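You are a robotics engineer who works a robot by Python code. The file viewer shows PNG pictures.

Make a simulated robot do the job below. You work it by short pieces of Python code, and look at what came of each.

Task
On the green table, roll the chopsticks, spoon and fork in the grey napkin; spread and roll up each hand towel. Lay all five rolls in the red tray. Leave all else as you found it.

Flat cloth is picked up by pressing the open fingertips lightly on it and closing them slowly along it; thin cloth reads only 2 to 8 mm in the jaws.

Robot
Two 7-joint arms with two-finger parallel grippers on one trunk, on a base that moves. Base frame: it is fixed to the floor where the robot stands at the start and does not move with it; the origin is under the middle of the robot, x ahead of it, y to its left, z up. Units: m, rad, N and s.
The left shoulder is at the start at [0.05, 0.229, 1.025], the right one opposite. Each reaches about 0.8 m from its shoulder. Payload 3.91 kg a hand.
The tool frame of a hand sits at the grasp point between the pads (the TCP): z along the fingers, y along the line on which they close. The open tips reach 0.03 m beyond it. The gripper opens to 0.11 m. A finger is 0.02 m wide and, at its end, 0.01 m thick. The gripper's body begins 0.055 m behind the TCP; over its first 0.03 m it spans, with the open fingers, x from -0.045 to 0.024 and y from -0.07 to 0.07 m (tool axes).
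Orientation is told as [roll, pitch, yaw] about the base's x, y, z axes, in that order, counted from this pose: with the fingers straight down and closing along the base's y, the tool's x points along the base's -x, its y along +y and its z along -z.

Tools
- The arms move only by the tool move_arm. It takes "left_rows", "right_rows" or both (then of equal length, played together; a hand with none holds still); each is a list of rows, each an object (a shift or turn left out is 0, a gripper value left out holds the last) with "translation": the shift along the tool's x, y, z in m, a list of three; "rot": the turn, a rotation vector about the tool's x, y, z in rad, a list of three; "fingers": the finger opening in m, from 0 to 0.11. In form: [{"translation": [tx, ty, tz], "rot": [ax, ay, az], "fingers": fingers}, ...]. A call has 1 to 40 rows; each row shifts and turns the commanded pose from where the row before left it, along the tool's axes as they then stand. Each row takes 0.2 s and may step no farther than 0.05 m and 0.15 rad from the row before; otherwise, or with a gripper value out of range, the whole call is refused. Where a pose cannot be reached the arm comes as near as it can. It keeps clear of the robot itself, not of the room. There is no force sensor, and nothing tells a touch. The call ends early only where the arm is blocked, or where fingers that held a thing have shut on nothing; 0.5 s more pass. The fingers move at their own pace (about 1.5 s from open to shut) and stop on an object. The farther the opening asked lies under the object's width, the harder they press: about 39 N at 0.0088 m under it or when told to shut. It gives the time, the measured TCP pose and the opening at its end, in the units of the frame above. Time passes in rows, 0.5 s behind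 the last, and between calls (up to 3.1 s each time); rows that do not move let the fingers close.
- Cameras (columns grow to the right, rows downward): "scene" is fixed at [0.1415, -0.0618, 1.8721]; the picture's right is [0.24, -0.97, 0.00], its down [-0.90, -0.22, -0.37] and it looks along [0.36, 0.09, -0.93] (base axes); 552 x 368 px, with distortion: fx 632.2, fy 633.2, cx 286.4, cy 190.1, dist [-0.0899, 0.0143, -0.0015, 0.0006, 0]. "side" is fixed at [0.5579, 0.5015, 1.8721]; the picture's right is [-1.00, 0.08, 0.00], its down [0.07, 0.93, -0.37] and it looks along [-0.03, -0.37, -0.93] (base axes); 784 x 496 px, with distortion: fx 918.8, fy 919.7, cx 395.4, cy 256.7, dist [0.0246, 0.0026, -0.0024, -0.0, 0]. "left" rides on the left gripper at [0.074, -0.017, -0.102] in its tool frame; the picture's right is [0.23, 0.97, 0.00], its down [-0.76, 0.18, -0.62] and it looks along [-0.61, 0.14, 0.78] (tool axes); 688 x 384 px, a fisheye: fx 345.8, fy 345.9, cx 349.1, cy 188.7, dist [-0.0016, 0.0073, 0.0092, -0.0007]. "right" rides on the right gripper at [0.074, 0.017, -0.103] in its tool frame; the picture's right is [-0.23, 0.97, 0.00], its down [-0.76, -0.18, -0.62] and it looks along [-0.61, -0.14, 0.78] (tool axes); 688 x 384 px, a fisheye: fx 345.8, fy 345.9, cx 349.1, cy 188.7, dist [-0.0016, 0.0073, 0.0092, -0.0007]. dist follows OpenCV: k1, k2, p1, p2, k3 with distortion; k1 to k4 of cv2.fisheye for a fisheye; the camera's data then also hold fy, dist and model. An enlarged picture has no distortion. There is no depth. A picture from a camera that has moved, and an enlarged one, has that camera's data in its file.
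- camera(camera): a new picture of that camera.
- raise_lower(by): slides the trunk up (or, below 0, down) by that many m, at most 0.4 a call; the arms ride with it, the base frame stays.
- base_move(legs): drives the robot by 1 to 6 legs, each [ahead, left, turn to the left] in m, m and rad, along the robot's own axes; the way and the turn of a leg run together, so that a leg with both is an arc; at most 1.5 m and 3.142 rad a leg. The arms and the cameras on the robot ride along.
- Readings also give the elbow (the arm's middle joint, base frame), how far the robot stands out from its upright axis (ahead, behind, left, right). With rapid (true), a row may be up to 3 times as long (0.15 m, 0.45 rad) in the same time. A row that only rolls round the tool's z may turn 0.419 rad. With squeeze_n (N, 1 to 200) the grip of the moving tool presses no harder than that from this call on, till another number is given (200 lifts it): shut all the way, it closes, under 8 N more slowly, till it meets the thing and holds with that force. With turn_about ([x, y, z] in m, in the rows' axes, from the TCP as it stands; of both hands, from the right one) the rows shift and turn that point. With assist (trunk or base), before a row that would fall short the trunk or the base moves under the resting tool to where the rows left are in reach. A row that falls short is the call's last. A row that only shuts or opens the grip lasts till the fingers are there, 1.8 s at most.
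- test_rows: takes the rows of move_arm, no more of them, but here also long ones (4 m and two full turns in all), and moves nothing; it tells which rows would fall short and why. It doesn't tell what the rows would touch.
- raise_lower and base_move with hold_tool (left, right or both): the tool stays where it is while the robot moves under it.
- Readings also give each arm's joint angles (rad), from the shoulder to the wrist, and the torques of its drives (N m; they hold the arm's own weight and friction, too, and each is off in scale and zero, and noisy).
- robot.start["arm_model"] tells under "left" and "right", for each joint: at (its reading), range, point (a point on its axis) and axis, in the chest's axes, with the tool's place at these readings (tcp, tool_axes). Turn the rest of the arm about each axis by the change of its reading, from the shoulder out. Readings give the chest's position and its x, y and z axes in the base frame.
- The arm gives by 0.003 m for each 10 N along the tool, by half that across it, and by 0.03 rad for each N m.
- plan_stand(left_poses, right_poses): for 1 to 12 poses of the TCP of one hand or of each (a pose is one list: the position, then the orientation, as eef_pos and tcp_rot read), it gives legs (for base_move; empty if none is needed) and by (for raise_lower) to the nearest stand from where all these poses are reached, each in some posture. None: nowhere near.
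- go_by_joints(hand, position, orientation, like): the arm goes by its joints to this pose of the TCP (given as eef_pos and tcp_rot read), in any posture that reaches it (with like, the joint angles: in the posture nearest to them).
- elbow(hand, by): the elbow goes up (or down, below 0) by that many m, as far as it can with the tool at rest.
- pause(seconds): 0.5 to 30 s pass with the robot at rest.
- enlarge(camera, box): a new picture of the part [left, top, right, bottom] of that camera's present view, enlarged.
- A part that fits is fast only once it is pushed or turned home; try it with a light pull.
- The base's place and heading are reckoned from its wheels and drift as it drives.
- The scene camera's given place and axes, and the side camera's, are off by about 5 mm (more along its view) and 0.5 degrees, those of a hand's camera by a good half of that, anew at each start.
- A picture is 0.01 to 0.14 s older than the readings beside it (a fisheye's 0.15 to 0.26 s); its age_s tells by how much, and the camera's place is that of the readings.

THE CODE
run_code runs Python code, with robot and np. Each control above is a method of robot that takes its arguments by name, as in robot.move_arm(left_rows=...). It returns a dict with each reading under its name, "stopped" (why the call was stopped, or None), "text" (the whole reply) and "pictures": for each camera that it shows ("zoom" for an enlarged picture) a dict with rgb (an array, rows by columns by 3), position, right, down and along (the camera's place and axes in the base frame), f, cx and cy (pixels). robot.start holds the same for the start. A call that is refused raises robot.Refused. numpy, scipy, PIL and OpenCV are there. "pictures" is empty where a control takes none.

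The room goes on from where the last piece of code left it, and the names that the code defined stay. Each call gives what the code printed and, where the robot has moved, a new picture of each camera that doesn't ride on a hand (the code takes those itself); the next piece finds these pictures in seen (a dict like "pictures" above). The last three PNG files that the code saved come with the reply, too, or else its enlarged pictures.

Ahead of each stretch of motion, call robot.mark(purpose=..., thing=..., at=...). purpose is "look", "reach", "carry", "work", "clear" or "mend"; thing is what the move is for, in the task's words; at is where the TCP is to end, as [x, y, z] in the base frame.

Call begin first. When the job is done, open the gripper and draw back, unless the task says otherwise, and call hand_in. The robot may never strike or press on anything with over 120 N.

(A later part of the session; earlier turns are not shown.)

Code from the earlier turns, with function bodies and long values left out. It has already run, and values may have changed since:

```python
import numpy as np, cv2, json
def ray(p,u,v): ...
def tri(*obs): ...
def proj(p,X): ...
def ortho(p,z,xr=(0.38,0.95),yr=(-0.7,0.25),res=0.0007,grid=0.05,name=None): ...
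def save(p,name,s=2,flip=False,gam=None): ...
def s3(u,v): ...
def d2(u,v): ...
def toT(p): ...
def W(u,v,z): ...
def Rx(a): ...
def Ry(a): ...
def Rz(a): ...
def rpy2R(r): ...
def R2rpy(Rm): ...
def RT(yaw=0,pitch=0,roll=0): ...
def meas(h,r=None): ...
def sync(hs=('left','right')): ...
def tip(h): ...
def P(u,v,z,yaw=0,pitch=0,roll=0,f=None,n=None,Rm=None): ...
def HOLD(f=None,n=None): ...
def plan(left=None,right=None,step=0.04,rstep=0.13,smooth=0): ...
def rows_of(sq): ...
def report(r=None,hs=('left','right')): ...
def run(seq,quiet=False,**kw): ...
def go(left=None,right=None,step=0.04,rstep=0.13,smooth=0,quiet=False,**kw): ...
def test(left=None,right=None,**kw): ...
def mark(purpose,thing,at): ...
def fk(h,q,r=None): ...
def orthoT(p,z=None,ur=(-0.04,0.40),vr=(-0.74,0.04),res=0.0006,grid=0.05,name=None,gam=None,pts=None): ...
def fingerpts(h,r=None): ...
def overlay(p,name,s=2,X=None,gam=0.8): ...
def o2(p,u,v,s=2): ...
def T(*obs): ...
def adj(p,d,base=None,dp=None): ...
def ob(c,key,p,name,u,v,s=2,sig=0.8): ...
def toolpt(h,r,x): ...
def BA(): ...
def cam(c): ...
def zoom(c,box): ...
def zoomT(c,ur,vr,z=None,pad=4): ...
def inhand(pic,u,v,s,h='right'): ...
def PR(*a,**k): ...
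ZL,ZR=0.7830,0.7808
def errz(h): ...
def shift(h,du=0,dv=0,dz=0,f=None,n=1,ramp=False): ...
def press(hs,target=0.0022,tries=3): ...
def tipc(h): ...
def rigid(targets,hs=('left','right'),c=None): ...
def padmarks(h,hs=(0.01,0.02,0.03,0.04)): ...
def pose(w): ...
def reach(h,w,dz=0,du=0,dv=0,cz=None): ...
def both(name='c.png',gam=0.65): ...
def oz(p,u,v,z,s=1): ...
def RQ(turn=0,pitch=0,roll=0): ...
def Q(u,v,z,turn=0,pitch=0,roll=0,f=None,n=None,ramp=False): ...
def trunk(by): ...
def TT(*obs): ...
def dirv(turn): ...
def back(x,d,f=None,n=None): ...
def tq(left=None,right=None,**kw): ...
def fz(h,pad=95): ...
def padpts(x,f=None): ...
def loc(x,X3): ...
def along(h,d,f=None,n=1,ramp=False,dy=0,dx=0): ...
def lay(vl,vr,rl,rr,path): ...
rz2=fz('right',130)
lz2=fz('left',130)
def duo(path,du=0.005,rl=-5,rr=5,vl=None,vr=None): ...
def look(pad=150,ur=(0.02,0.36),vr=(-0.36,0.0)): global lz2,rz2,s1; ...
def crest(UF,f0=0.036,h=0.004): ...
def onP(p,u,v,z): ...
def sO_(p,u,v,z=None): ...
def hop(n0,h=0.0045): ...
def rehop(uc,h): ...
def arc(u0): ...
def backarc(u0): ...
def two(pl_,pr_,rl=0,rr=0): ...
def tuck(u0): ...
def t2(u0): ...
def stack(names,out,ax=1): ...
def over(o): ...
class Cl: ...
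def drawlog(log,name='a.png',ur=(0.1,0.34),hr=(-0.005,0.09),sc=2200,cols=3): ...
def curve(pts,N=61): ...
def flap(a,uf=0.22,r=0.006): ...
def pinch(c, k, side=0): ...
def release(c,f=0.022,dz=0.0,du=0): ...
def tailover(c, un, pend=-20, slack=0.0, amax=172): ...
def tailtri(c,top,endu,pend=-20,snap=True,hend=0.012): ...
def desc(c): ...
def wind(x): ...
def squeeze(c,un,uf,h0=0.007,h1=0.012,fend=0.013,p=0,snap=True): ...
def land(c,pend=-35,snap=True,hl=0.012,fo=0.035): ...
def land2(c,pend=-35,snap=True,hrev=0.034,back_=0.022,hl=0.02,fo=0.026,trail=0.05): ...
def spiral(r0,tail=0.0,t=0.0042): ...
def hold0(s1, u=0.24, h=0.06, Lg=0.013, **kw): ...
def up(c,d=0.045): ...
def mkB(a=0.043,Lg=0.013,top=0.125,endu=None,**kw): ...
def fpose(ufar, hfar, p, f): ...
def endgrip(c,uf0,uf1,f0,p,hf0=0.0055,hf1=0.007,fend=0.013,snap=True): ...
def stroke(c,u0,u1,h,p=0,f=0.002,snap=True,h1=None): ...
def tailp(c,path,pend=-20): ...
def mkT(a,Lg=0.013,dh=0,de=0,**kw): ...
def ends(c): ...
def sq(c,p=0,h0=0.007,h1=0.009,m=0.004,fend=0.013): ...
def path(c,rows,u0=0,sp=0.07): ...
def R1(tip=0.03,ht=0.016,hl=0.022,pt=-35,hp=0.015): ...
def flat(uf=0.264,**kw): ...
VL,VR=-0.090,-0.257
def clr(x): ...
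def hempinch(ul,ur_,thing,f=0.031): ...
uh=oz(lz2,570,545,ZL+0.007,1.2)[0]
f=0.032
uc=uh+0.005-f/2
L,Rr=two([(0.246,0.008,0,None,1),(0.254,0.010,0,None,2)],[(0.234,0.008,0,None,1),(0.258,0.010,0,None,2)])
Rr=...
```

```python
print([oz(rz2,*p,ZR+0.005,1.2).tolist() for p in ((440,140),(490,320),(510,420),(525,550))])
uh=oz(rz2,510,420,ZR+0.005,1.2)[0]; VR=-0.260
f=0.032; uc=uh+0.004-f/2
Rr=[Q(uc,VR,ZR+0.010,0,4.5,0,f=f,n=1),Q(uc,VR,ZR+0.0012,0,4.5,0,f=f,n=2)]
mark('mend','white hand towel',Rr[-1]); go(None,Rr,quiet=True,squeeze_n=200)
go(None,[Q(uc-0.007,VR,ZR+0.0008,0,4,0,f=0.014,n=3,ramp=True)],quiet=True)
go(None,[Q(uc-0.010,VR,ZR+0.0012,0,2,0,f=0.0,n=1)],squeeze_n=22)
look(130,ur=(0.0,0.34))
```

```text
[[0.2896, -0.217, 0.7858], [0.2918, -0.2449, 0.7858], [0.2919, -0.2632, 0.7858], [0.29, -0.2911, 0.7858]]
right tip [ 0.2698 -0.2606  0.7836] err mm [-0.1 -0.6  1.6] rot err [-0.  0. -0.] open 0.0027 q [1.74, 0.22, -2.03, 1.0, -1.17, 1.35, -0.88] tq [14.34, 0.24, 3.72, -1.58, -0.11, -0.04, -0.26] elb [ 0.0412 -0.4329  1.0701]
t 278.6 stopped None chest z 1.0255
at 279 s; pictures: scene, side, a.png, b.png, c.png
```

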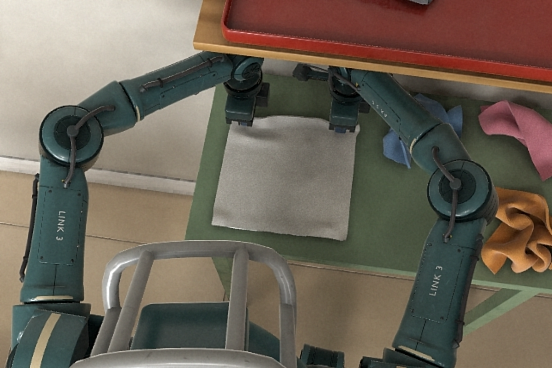

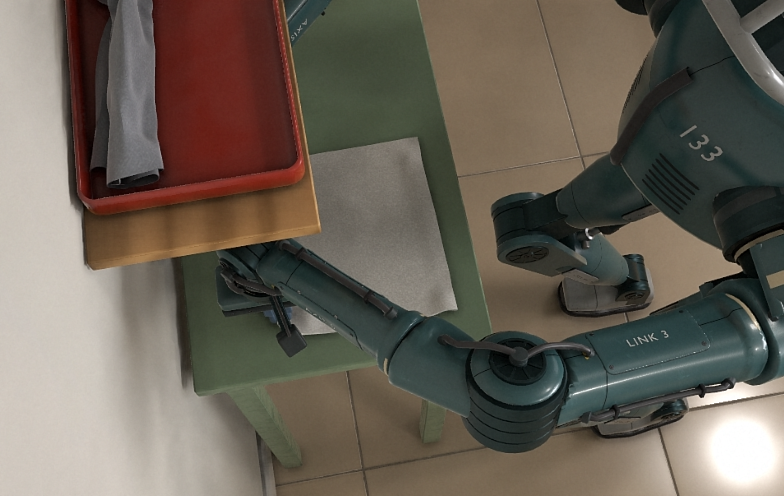

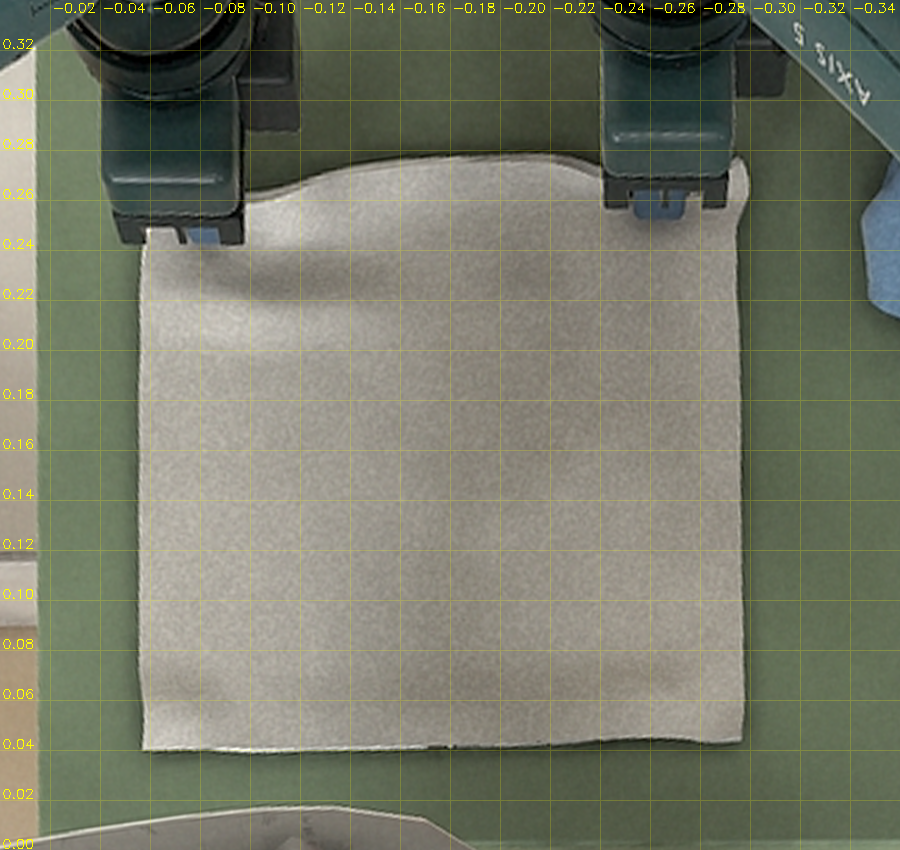

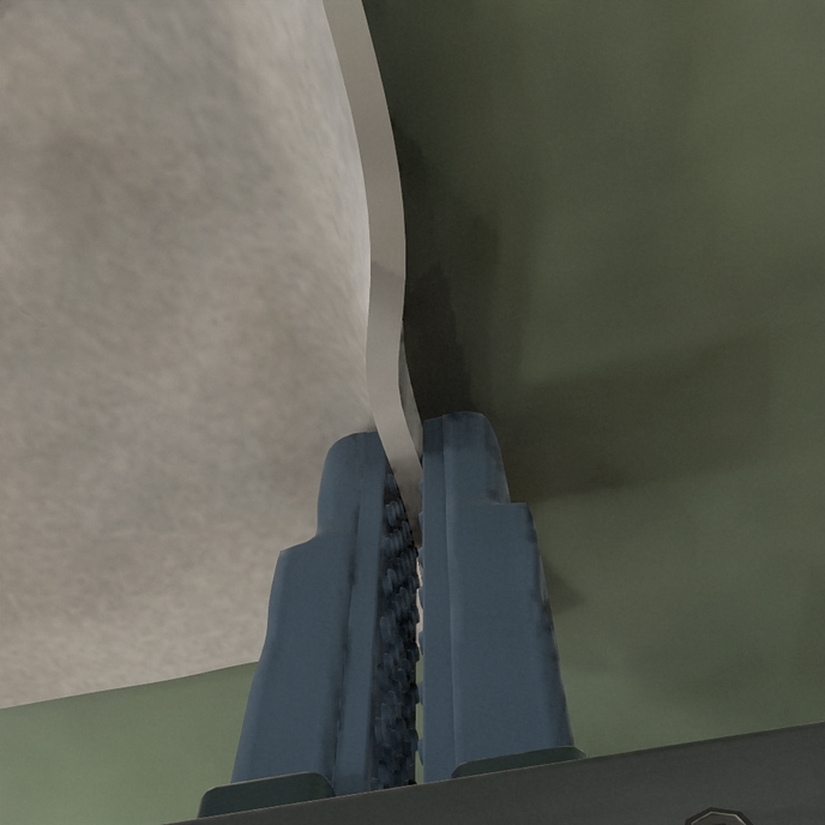

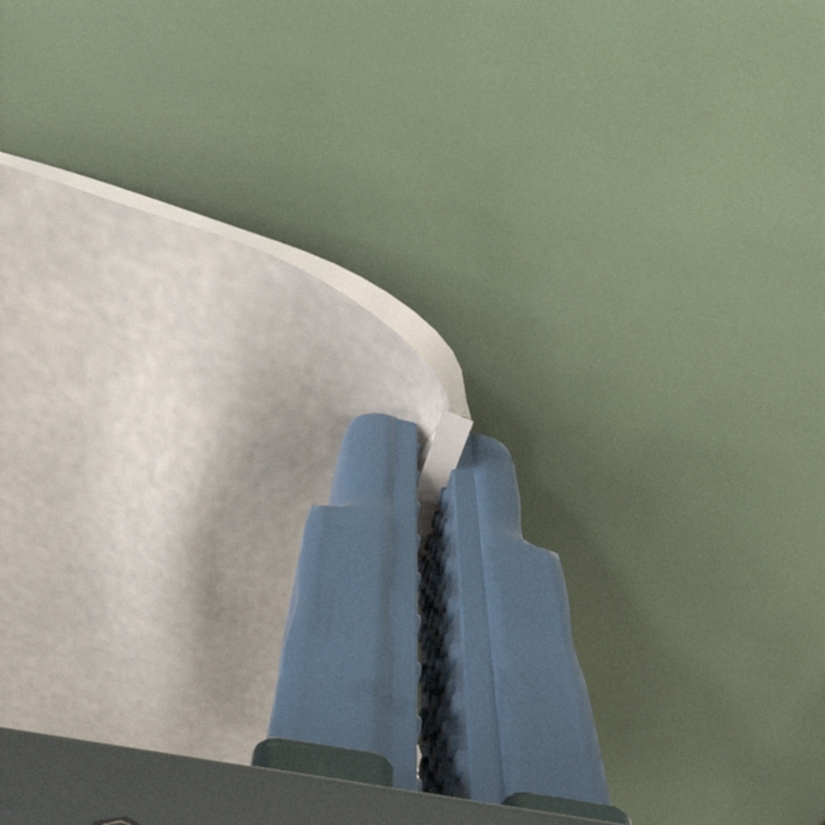

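```python
def hold1(uf,d=0.02,Lg=0.013,**kw):
    u=uf-d-0.001; h=0.003
    c=Cl(curve([[u,h+d],[u,h+0.001],[u-0.003,0.002],[0.1,0.002]]),Lg=Lg,**kw); k=int(round(d/0.004))
    idx=np.arange(0,k); c.pin=(idx,np.c_[np.zeros(k),d-idx*0.004]); c.hand=(u,h+0.003,0,0.0045); c.wait(0.3); return c
log=[]
for Lg in (0.012,0.014):
  for ue,p,he in ((0.204,-35,0.009),(0.198,-35,0.009),(0.198,-20,0.008)):
    c=hold1(0.282,Lg=Lg); 
    path(c,[(0.252,0.022,p*0.3,None),(0.232,0.031,p*0.6,None),(0.213,0.022,p*0.9,None),(ue,he,p,None,'end')],0,0.1)
    c.pin=None; path(c,[(ue-0.004,he+0.007,p,0.018,'open')],0,0.03); up(c); k=np.argmax(c.x[:22,0]); c.snap('far %.3f hem %.3f near %.3f'%(c.x[k,0]+.002,c.x[0,0],c.x[-1,0])); log+=c.log
drawlog(log,ur=(0.15,0.28),hr=(-0.005,0.05),sc=2200,cols=6)
```

```text
at 279 s; pictures: a.png
```

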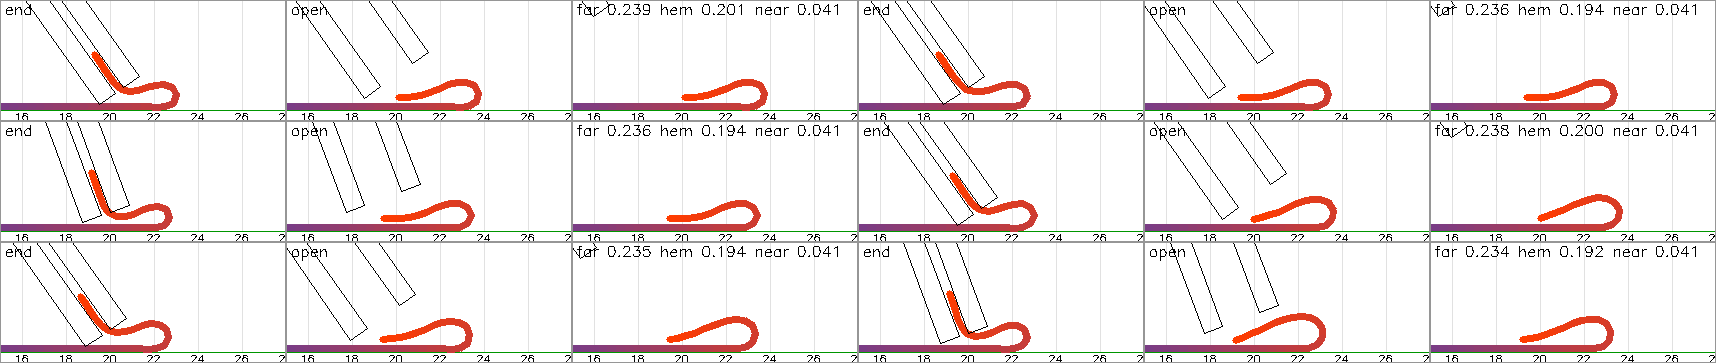

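```python
def flapmove(hl,hr,a,thing):
    def rows(uf):
        ue=uf-2*a+0.007
        return [(uf-0.030,0.023,-7,None,1),(uf-0.052,0.034,-15,None,1),(ue+0.016,0.026,-23,None,1),(ue,0.0125,-28,None,2)],ue
    pl_,uel=rows(hl); pr_,uer=rows(hr); L,Rr=two(pl_,pr_); mark('work',thing,L[-1]); go(L,Rr,quiet=True)
    rel=lambda ue:[(ue-0.003,0.019,-28,0.02,2),(ue-0.022,0.04,-20,0.028,1)]
    L,Rr=two(rel(uel),rel(uer)); mark('clear',thing,L[-1]); go(L,Rr,squeeze_n=200)
flapmove(0.282,0.289,0.048,'white hand towel')
look(170,ur=(0.0,0.34))
```

```text
left tip [ 0.1713 -0.0893  0.8225] err mm [ 0.2  0.7 -0.6] rot err [-0.004 -0.004  0.006] open 0.0277 q [2.03, 0.37, -2.09, 1.87, 1.52, -1.08, -0.08] tq [13.19, 0.67, 5.84, -2.22, -0.22, 0.04, -0.05] elb [0.0066 0.173  1.1457]
right tip [ 0.1787 -0.2603  0.8217] err mm [ 0.6 -0.2  0.9] rot err [-0.002 -0.002  0.005] open 0.0277 q [2.05, 0.49, -2.14, 1.91, -1.63, 1.05, -0.18] tq [12.21, 0.01, 5.45, -1.84, -0.27, 0.04, -0.26] elb [-0.0088 -0.5125  1.1471]
t 281.3 stopped None chest z 1.0255
at 281 s; pictures: scene, side, a.png, b.png, c.png
```

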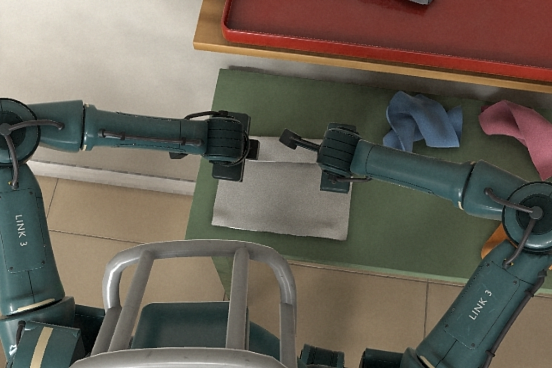

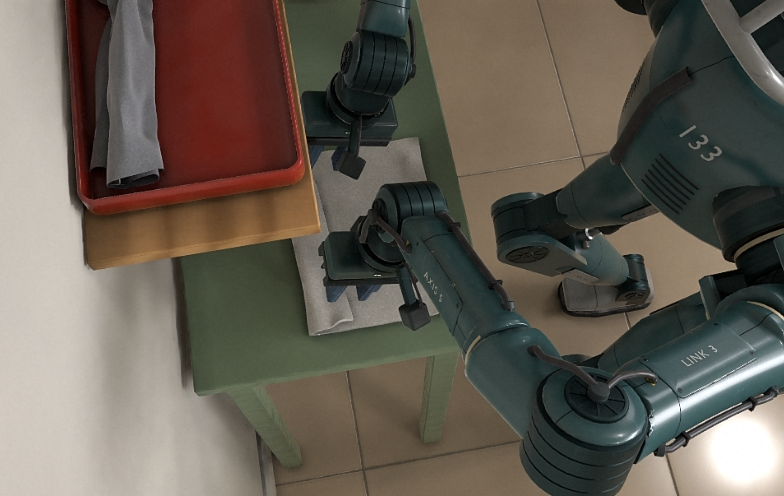

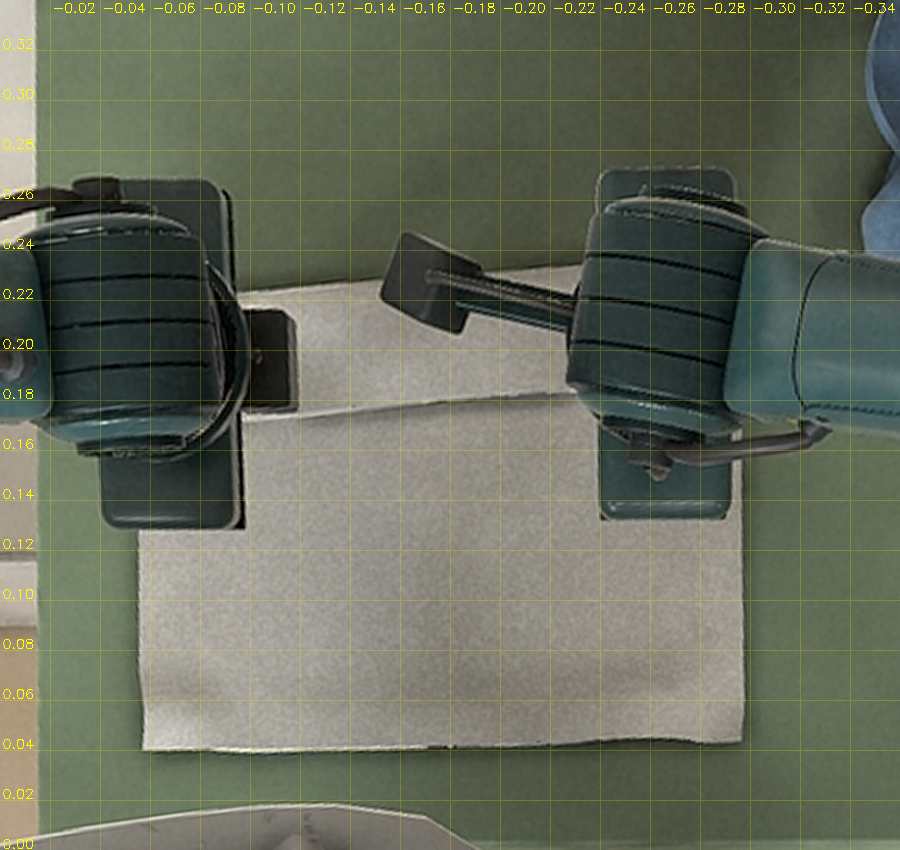

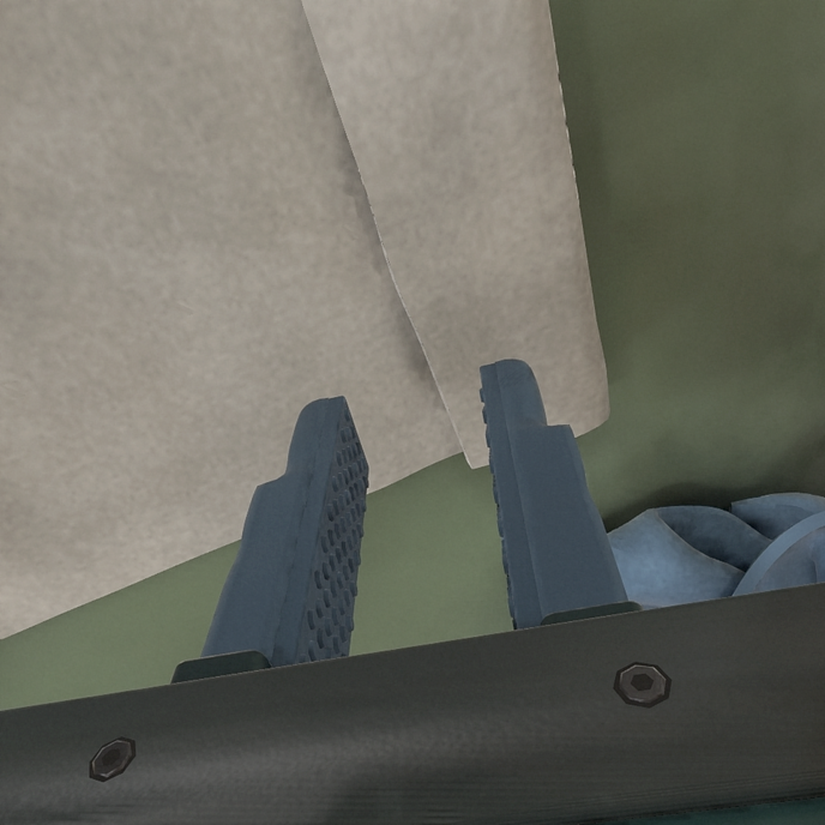

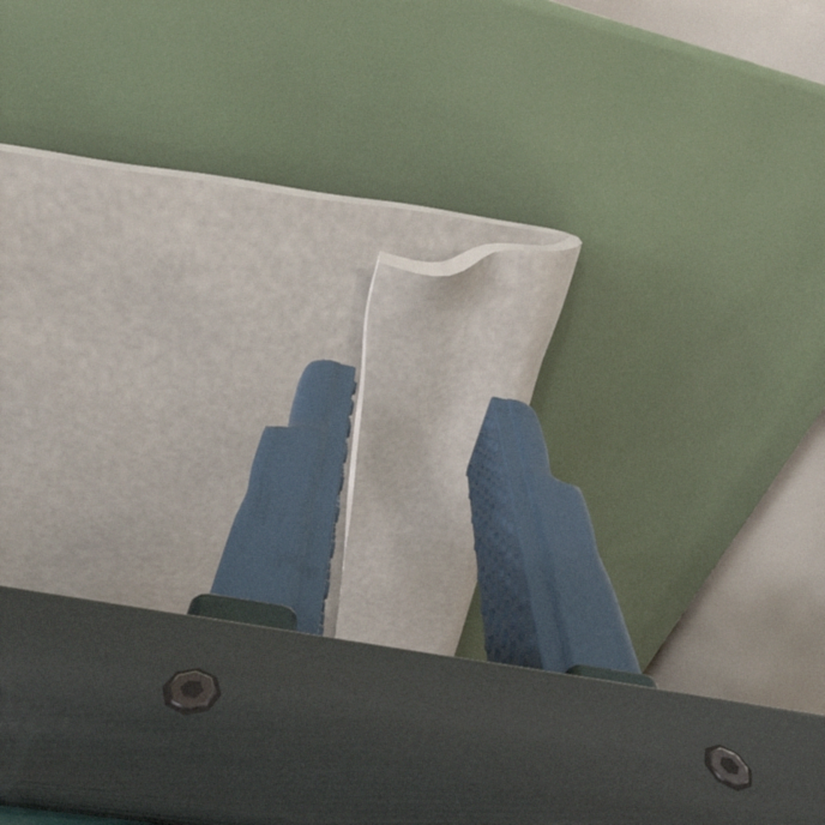

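```python
VL,VR=-0.094,-0.261
L,Rr=two([(0.11,0.04,-8,0.031,2),(0.061,0.022,0,0.031,2)],[(0.116,0.04,-8,0.031,2),(0.067,0.022,0,0.031,2)])
mark('reach','white hand towel',L[-1]); go(L,Rr)
look(170,ur=(0.0,0.30))
```

```text
left tip [ 0.0604 -0.0937  0.8048] err mm [-0.6  0.2 -0.2] rot err [ 0.    -0.002  0.007] open 0.0308 q [2.0, 0.4, -2.03, 1.99, 1.83, -1.17, -0.11] tq [12.26, 0.11, 5.73, -1.51, -0.05, -0.09, 0.0] elb [0.008  0.1798 1.1379]
right tip [ 0.0673 -0.2615  0.803 ] err mm [ 0.1 -0.3  0.2] rot err [-0.003 -0.005  0.007] open 0.0308 q [2.04, 0.54, -2.1, 2.05, -1.33, 1.16, -0.22] tq [11.17, 0.58, 5.56, -1.54, -0.01, 0.05, -0.25] elb [-0.013  -0.5262  1.1401]
t 282.6 stopped None chest z 1.0258
at 283 s; pictures: scene, side, a.png, b.png, c.png
```

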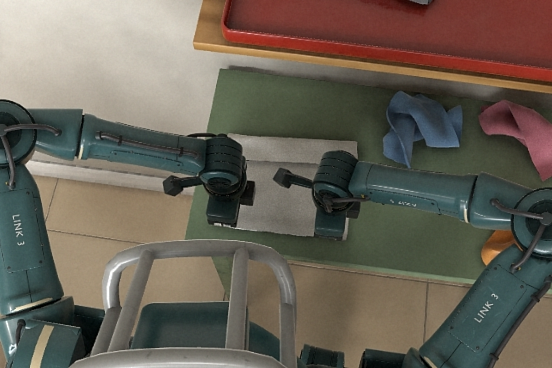

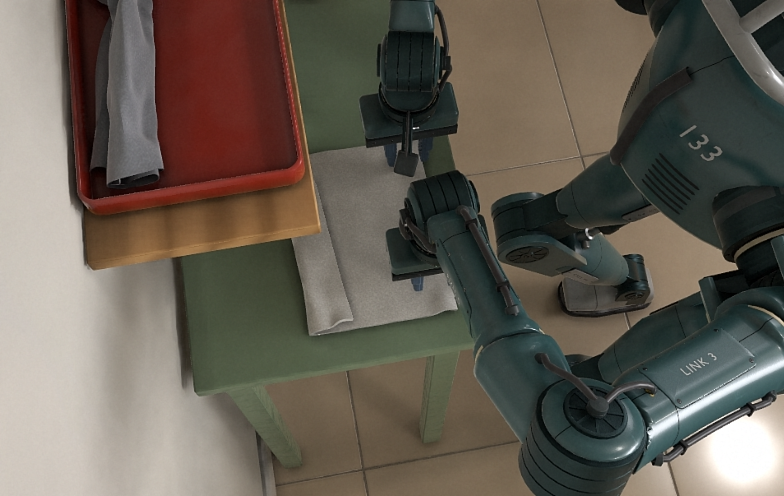

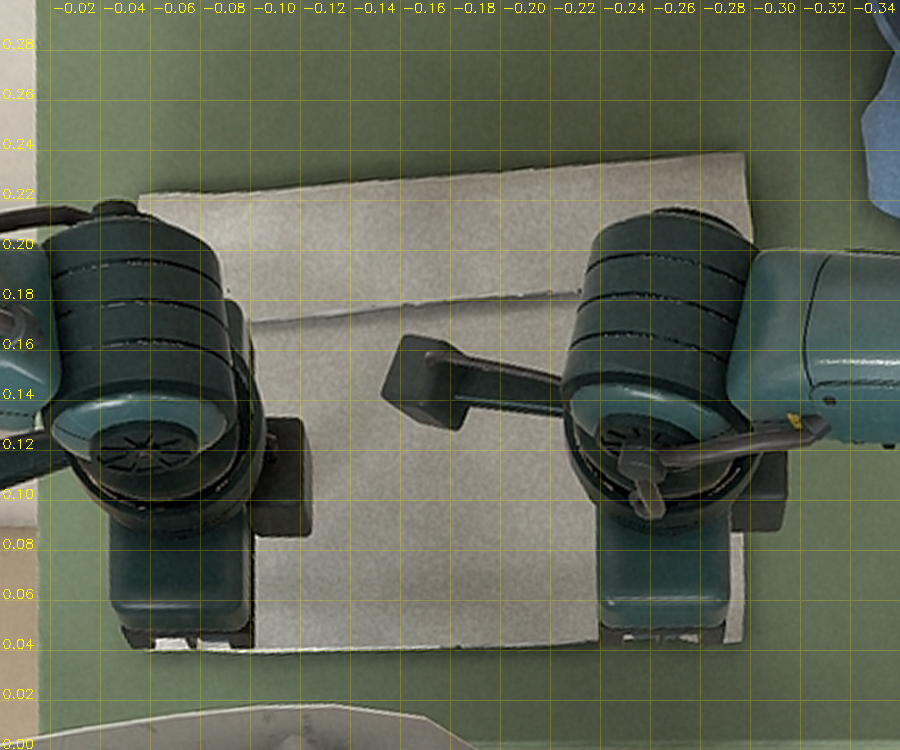

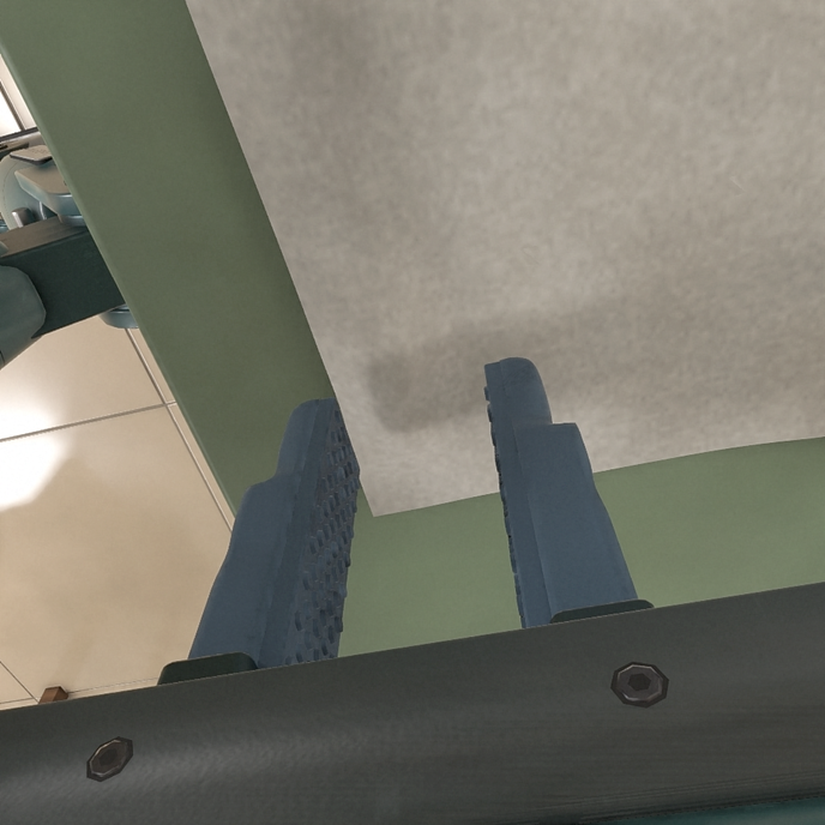

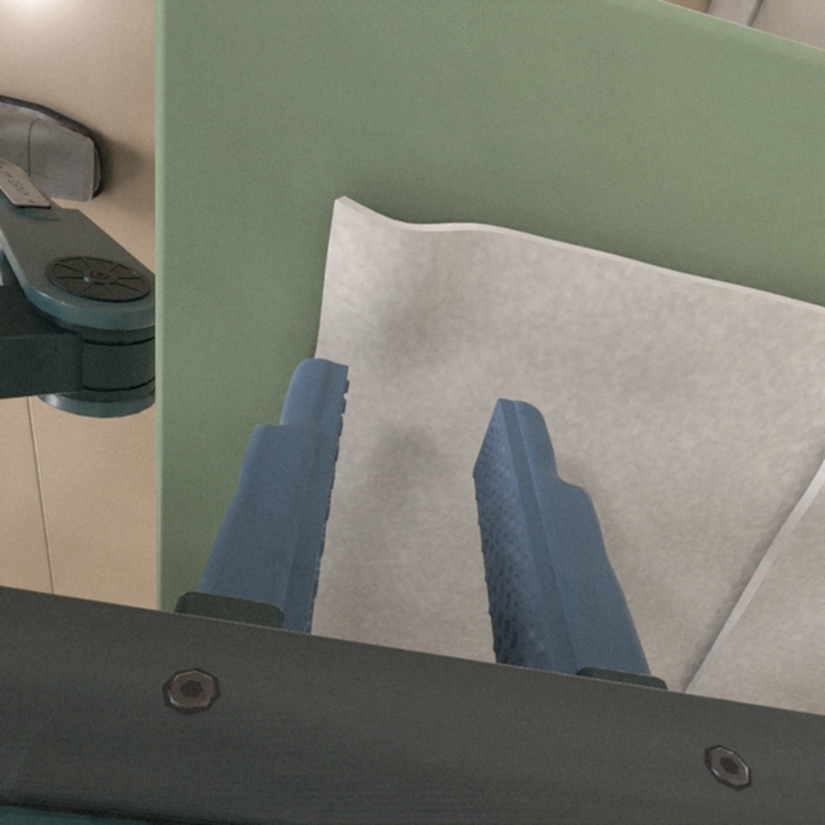

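```python
print([oz(rz2,*p,ZR+0.005,1.2).tolist() for p in ((250,180),(300,310),(328,385),(373,515))])
print([oz(lz2,*p,ZL+0.007,1.2).tolist() for p in ((337,200),(322,300),(315,355))])
hr_=oz(rz2,328,385,ZR+0.005,1.2)[0]; hl_=oz(lz2,315,355,ZL+0.007,1.2)[0]
def scoop(hl,hr,sg,thing,purpose='reach',f=0.032):
    # sg=+1: far hem, -1: near hem
    cl,cr=hl+sg*(0.0045-f/2),hr+sg*(0.0045-f/2)
    L,Rr=two([(cl,0.010,4*sg,f,1),(cl,0.0014,4*sg,f,2),(cl-sg*0.006,0.0011,3.5*sg,0.014,3,True)],[(cr,0.010,4.5*sg,f,1),(cr,0.0012,4.5*sg,f,2),(cr-sg*0.006,0.0008,4*sg,0.014,3,True)])
    mark(purpose,thing,L[-1]); go(L,Rr,quiet=True,squeeze_n=200)
    L,Rr=two([(cl-sg*0.009,0.0016,2*sg,0.0,1)],[(cr-sg*0.009,0.0012,2*sg,0.0,1)]); go(L,Rr,squeeze_n=22)
scoop(hl_,hr_,-1,'white hand towel')
look(130,ur=(0.0,0.30))
```

```text
[[0.045, -0.2115, 0.7858], [0.0459, -0.239, 0.7858], [0.0464, -0.2581, 0.7858], [0.0465, -0.2988, 0.7858]]
[[0.0366, -0.0576, 0.79], [0.0368, -0.0781, 0.79], [0.0372, -0.0911, 0.79]]
left tip [ 0.0575 -0.0944  0.786 ] err mm [-0.2 -0.2  1.4] rot err [-0.009 -0.003  0.004] open 0.0027 q [1.97, 0.39, -2.06, 2.03, 1.74, -1.12, -0.05] tq [11.52, 0.67, 4.0, -0.8, -0.05, -0.33, 0.02] elb [0.0118 0.1777 1.1311]
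right tip [ 0.0677 -0.2609  0.7836] err mm [0.7 0.  1.6] rot err [ 0.002 -0.002  0.003] open 0.0036 q [2.0, 0.53, -2.13, 2.08, -1.42, 1.11, -0.17] tq [10.55, 0.61, 3.91, -0.42, -0.1, 0.23, -0.22] elb [-0.0078 -0.5245  1.1321]
t 285.0 stopped None chest z 1.0258
at 285 s; pictures: scene, side, a.png, b.png, c.png
```

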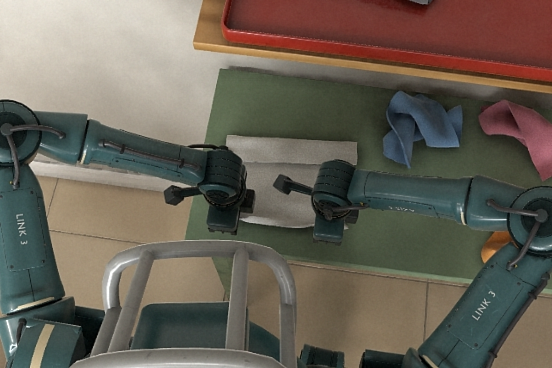

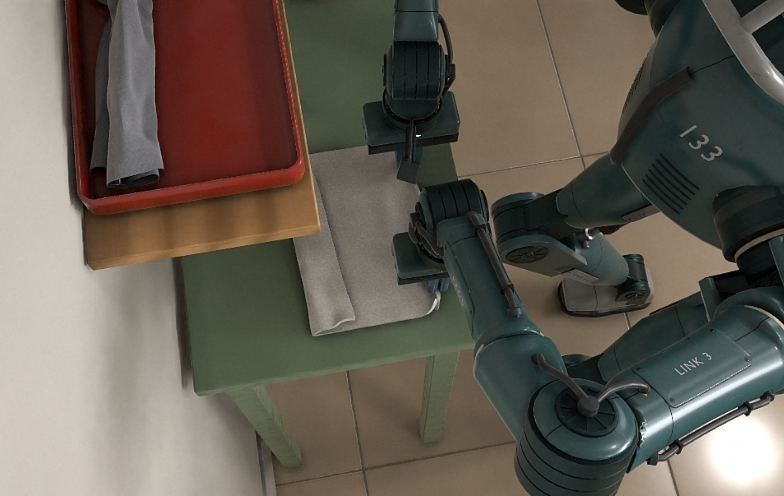

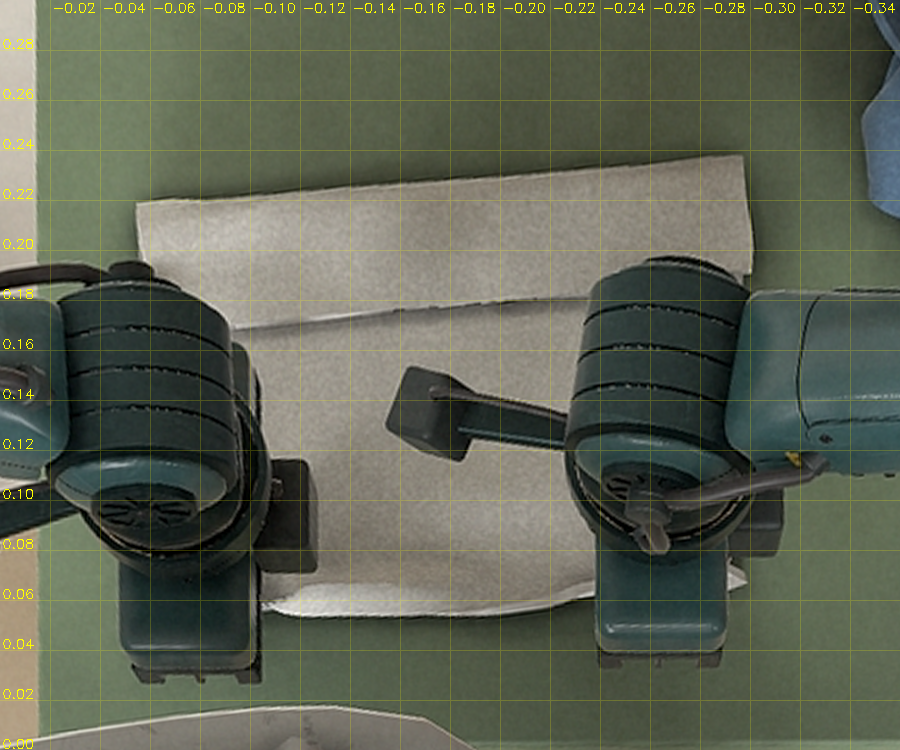

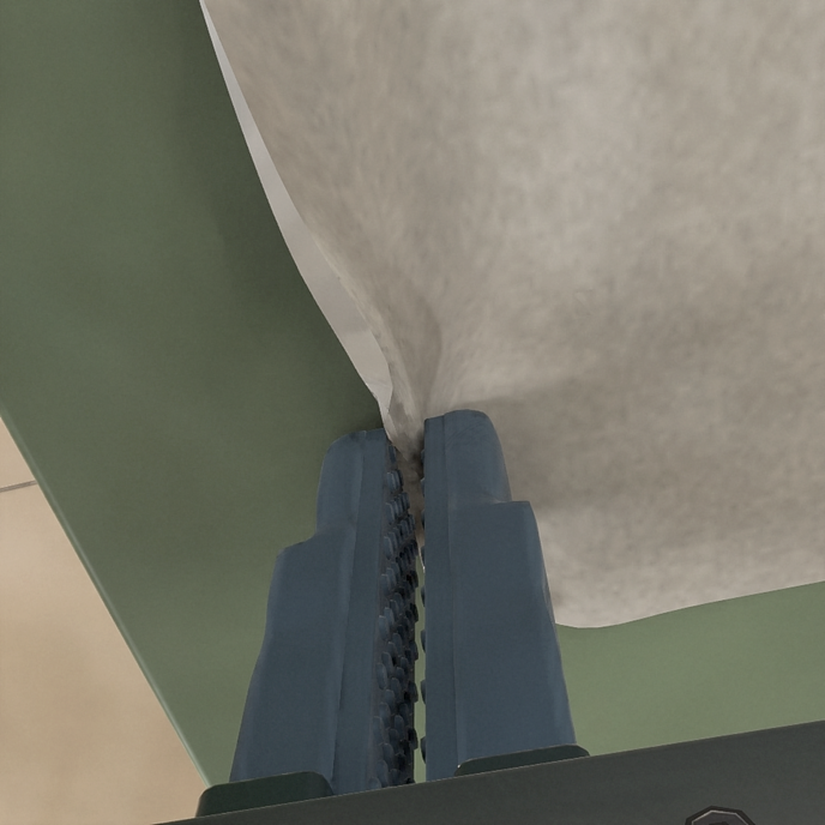

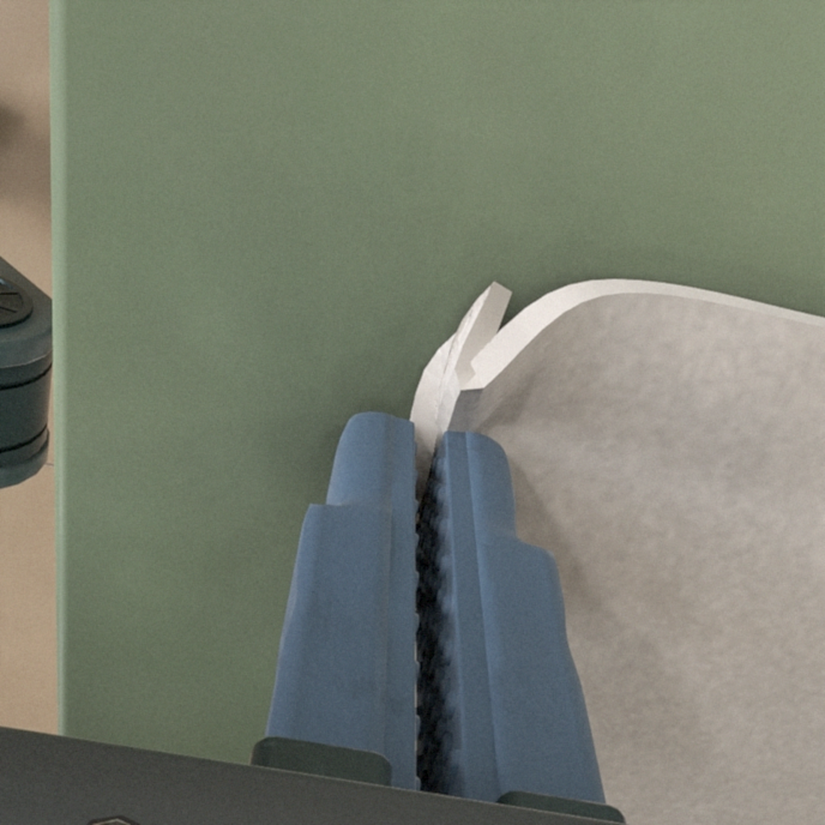

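```python
def held(a,ut,d=0.022,Lg=0.013,**kw):
    # flap a, tail hem held single-layer with tips at ut
    uf=ut+0.24-d-a-0.004
    x=flap(a,uf); k=int(round(d/0.004)); 
    x[-k-1:]=np.c_[np.full(k+1,x[-k-1,0]-0.002),0.003+np.arange(k+1)*0.004]; u=x[-1,0]
    c=Cl(x,Lg=Lg,**kw); idx=np.arange(61-k,61); c.pin=(idx,np.c_[np.zeros(k),0.001+np.arange(k)*0.004]); c.hand=(u,0.006,0,0.0045); c.wait(0.4); return c
def over(c,H,lean=0.04,e=0.0,p=-22,snap=True):
    # H: top height ; everything relative to start tip
    u0=c.hand[0]; ut=u0+H+0.006
    rows=[((ut-u0)*0.45,H*0.55,p*0.5,None),(ut-u0,H,p,None,'top'),(ut-u0+lean,H-0.003,p,None,'cross'),(ut-u0+lean+H*0.33+e/2,H*0.62,p,None,'mid'),(ut-u0+H*0.82+e,0.014,p*0.6,None,'end')]
    if not snap: rows=[r[:4] for r in rows]
    path(c,rows,u0,0.12); release(c,0.02,dz=0.004); up(c); c.snap(desc(c)[:33])
log=[]
for a,H,lean,e in ((0.0555,0.118,0.038,0),(0.051,0.118,0.038,0),(0.0555,0.124,0.038,0),(0.051,0.124,0.038,0),(0.051,0.121,0.048,0.006)):
    c=held(a,0.062); print(np.round(c.hand,3),desc(c)); over(c,H,lean,e); log+=c.log
drawlog(log,ur=(0.15,0.35),hr=(-0.005,0.07),sc=1700,cols=5)
```

```text
[0.062 0.006 0.    0.004] flap 0.056 near 0.124 far 0.221 hem 0.169 tail 0.062
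[0.062 0.006 0.    0.004] flap 0.052 near 0.124 far 0.225 hem 0.178 tail 0.062
[0.062 0.006 0.    0.004] flap 0.056 near 0.124 far 0.221 hem 0.169 tail 0.062
[0.062 0.006 0.    0.004] flap 0.052 near 0.124 far 0.225 hem 0.178 tail 0.062
[0.062 0.006 0.    0.004] flap 0.052 near 0.124 far 0.225 hem 0.178 tail 0.062
at 285 s; pictures: a.png
```

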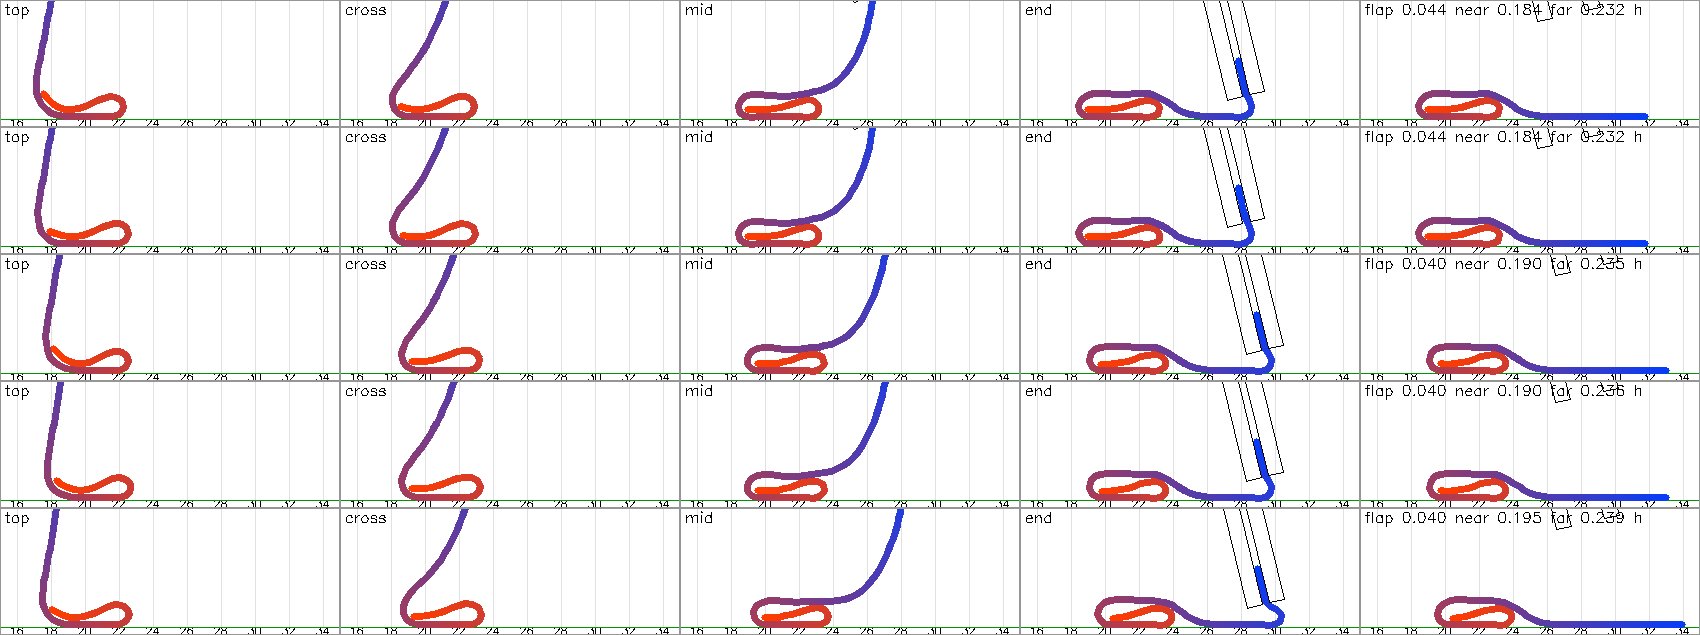

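```python
def overrows(u0,H,lean=0.038,e=0.0):
    ut=u0+H+0.006
    return [(u0+0.012,0.016,-4,None,1),(u0+(ut-u0)*0.5,H*0.58,-13,None,2),(ut,H,-24,None,3),(ut+lean,H-0.003,-28,None,1),(ut+lean+H*0.33+e/2,H*0.62,-25,None,2),(u0+H*1.82+e+0.006,0.014,-13,None,3)]
pl_,pr_=overrows(0.0575,0.114),overrows(0.0677,0.119); print(pl_,pr_)
L,Rr=two(pl_,pr_); print([clr(x) for x in L],[clr(x) for x in Rr]); r=tq(L,Rr)
if 'every row' in r['text']:
    mark('work','white hand towel',L[-1]); go(L[:3],Rr[:3])
    pl,pr=both('b.png',0.8); s2=zoomT('side',(0.1,0.3),(-0.2,0.0)); overlay(s2,'c.png',1.3)
```

```text
[(0.0695, 0.016, -4, None, 1), (0.11750000000000002, 0.06612, -13, None, 2), (0.17750000000000002, 0.114, -24, None, 3), (0.21550000000000002, 0.111, -28, None, 1), (0.25312, 0.07068, -25, None, 2), (0.27098000000000005, 0.014, -13, None, 3)] [(0.0797, 0.016, -4, None, 1), (0.13019999999999998, 0.06902, -13, None, 2), (0.19269999999999998, 0.119, -24, None, 3), (0.2307, 0.11599999999999999, -28, None, 1), (0.26997, 0.07378, -25, None, 2), (0.29028, 0.014, -13, None, 3)]
[0.121, 0.086, 0.055, 0.035, 0.027, 0.064] [0.115, 0.074, 0.04, 0.02, 0.022, 0.066]
12 every row is in reach
left tip [ 0.178  -0.094   0.8978] err mm [0.5 0.1 0.8] rot err [-0.004  0.001  0.001] open 0.0029 q [2.17, 0.39, -2.02, 1.86, 1.63, -1.16, -0.14] tq [13.61, 1.46, 4.48, -2.75, -0.53, -0.61, 0.01] elb [-0.0144  0.1762  1.183 ]
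right tip [ 0.1934 -0.2603  0.9009] err mm [0.8 0.6 1.2] rot err [-0.     0.004  0.008] open 0.004 q [2.18, 0.52, -2.06, 1.87, -1.52, 1.15, -0.28] tq [12.01, 2.09, 4.23, -2.21, -0.75, 0.39, -0.17] elb [-0.0295 -0.5193  1.1761]
t 286.7 stopped None chest z 1.0252
at 287 s; pictures: scene, side, b.png, c.png
```

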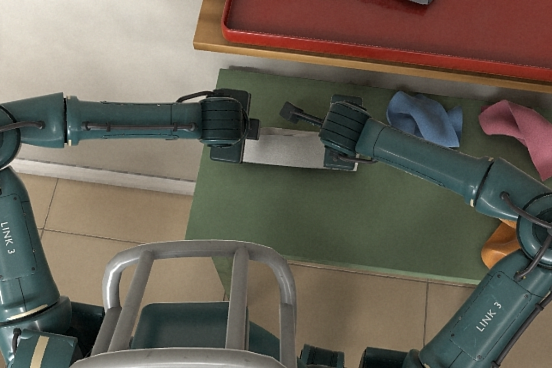

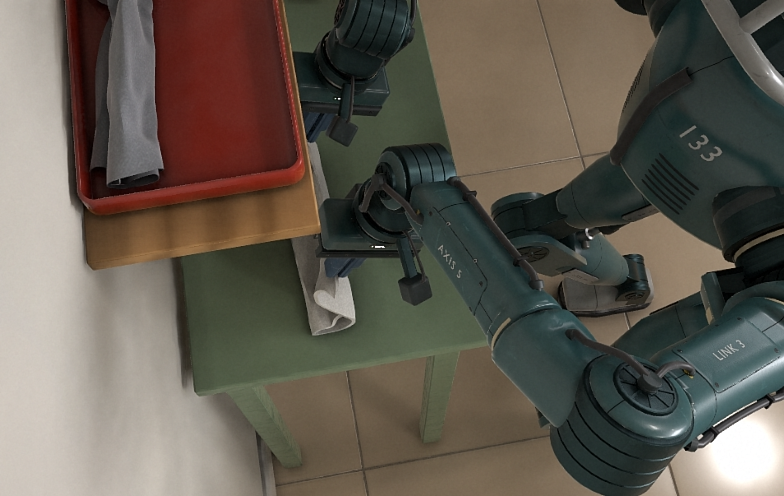

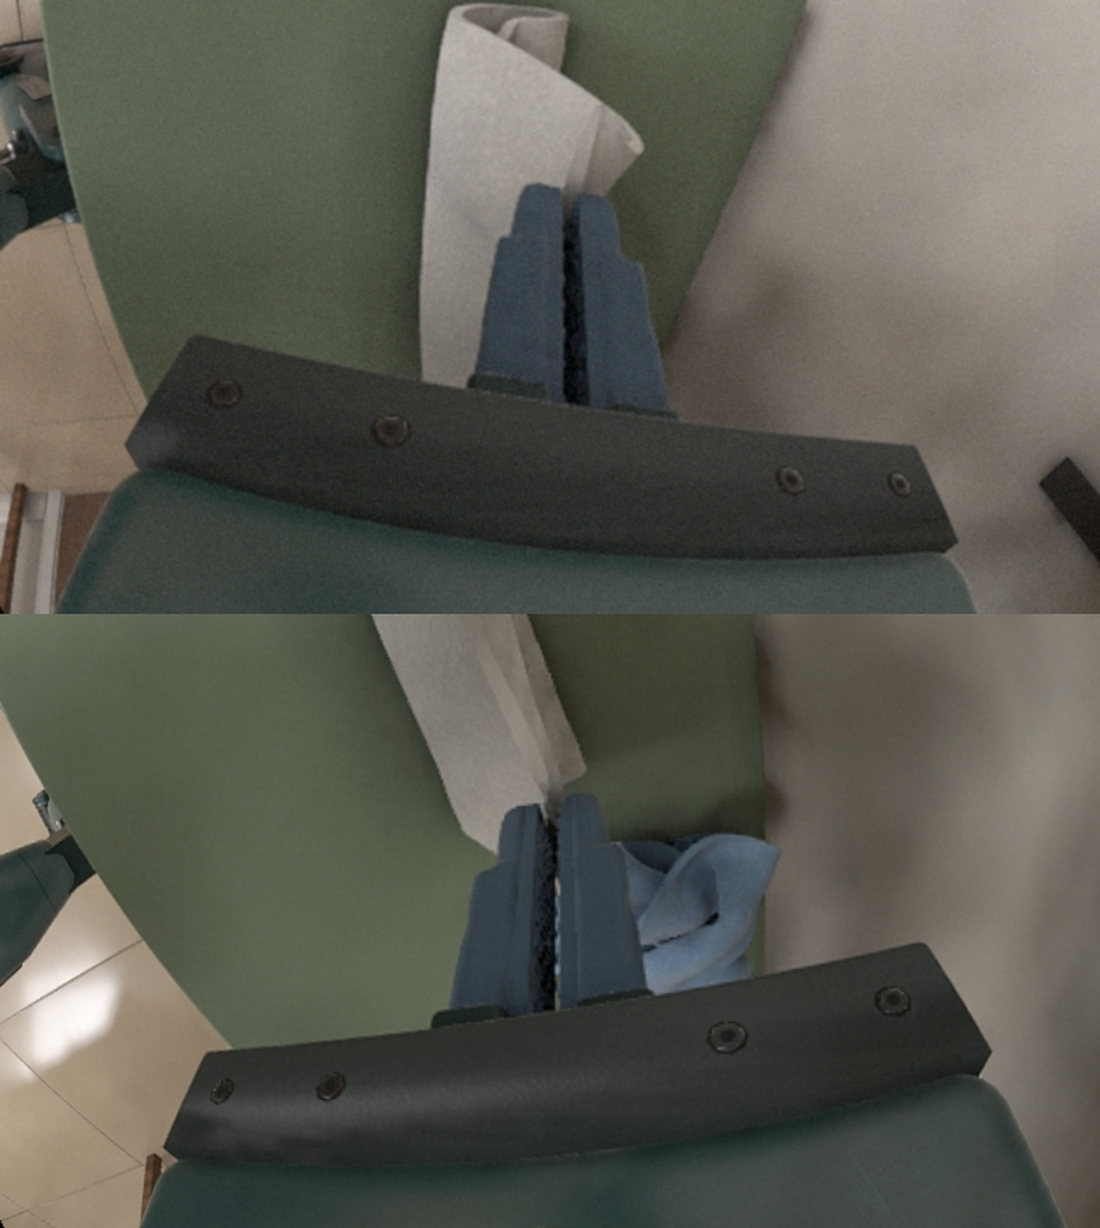

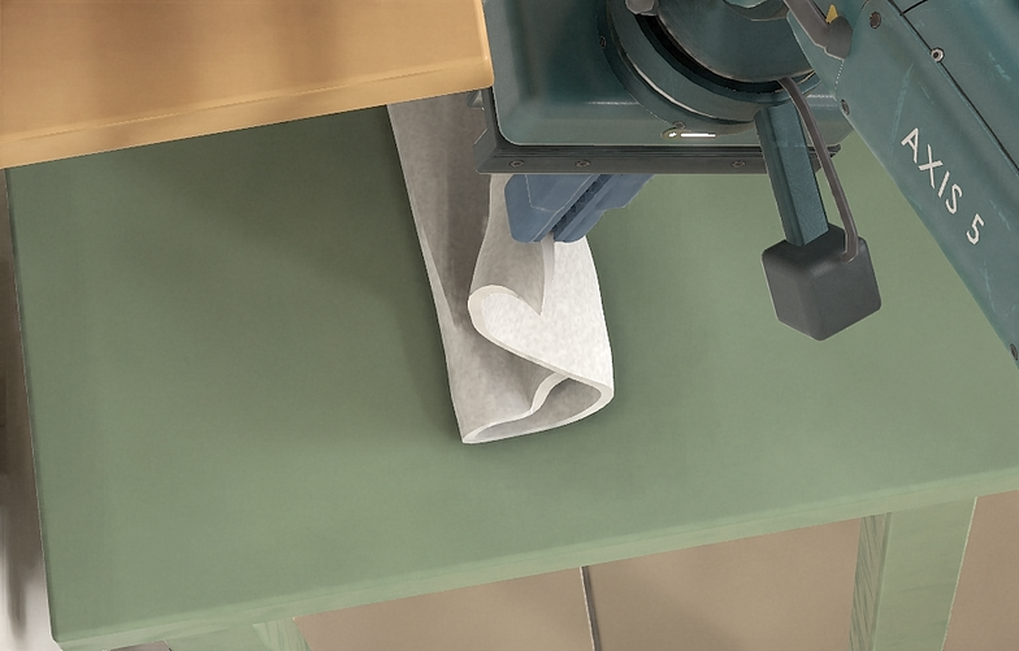

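```python
lz=zoom('left',[265,0,385,90]); overlay(lz,'a.png',1.0)
sz=zoom('side',[295,275,375,345]); overlay(sz,'b.png',1.0); print(lz['rgb'].shape,sz['rgb'].shape)
```

```text
(688, 688, 3) (501, 784, 3)
at 287 s; pictures: a.png, b.png
```

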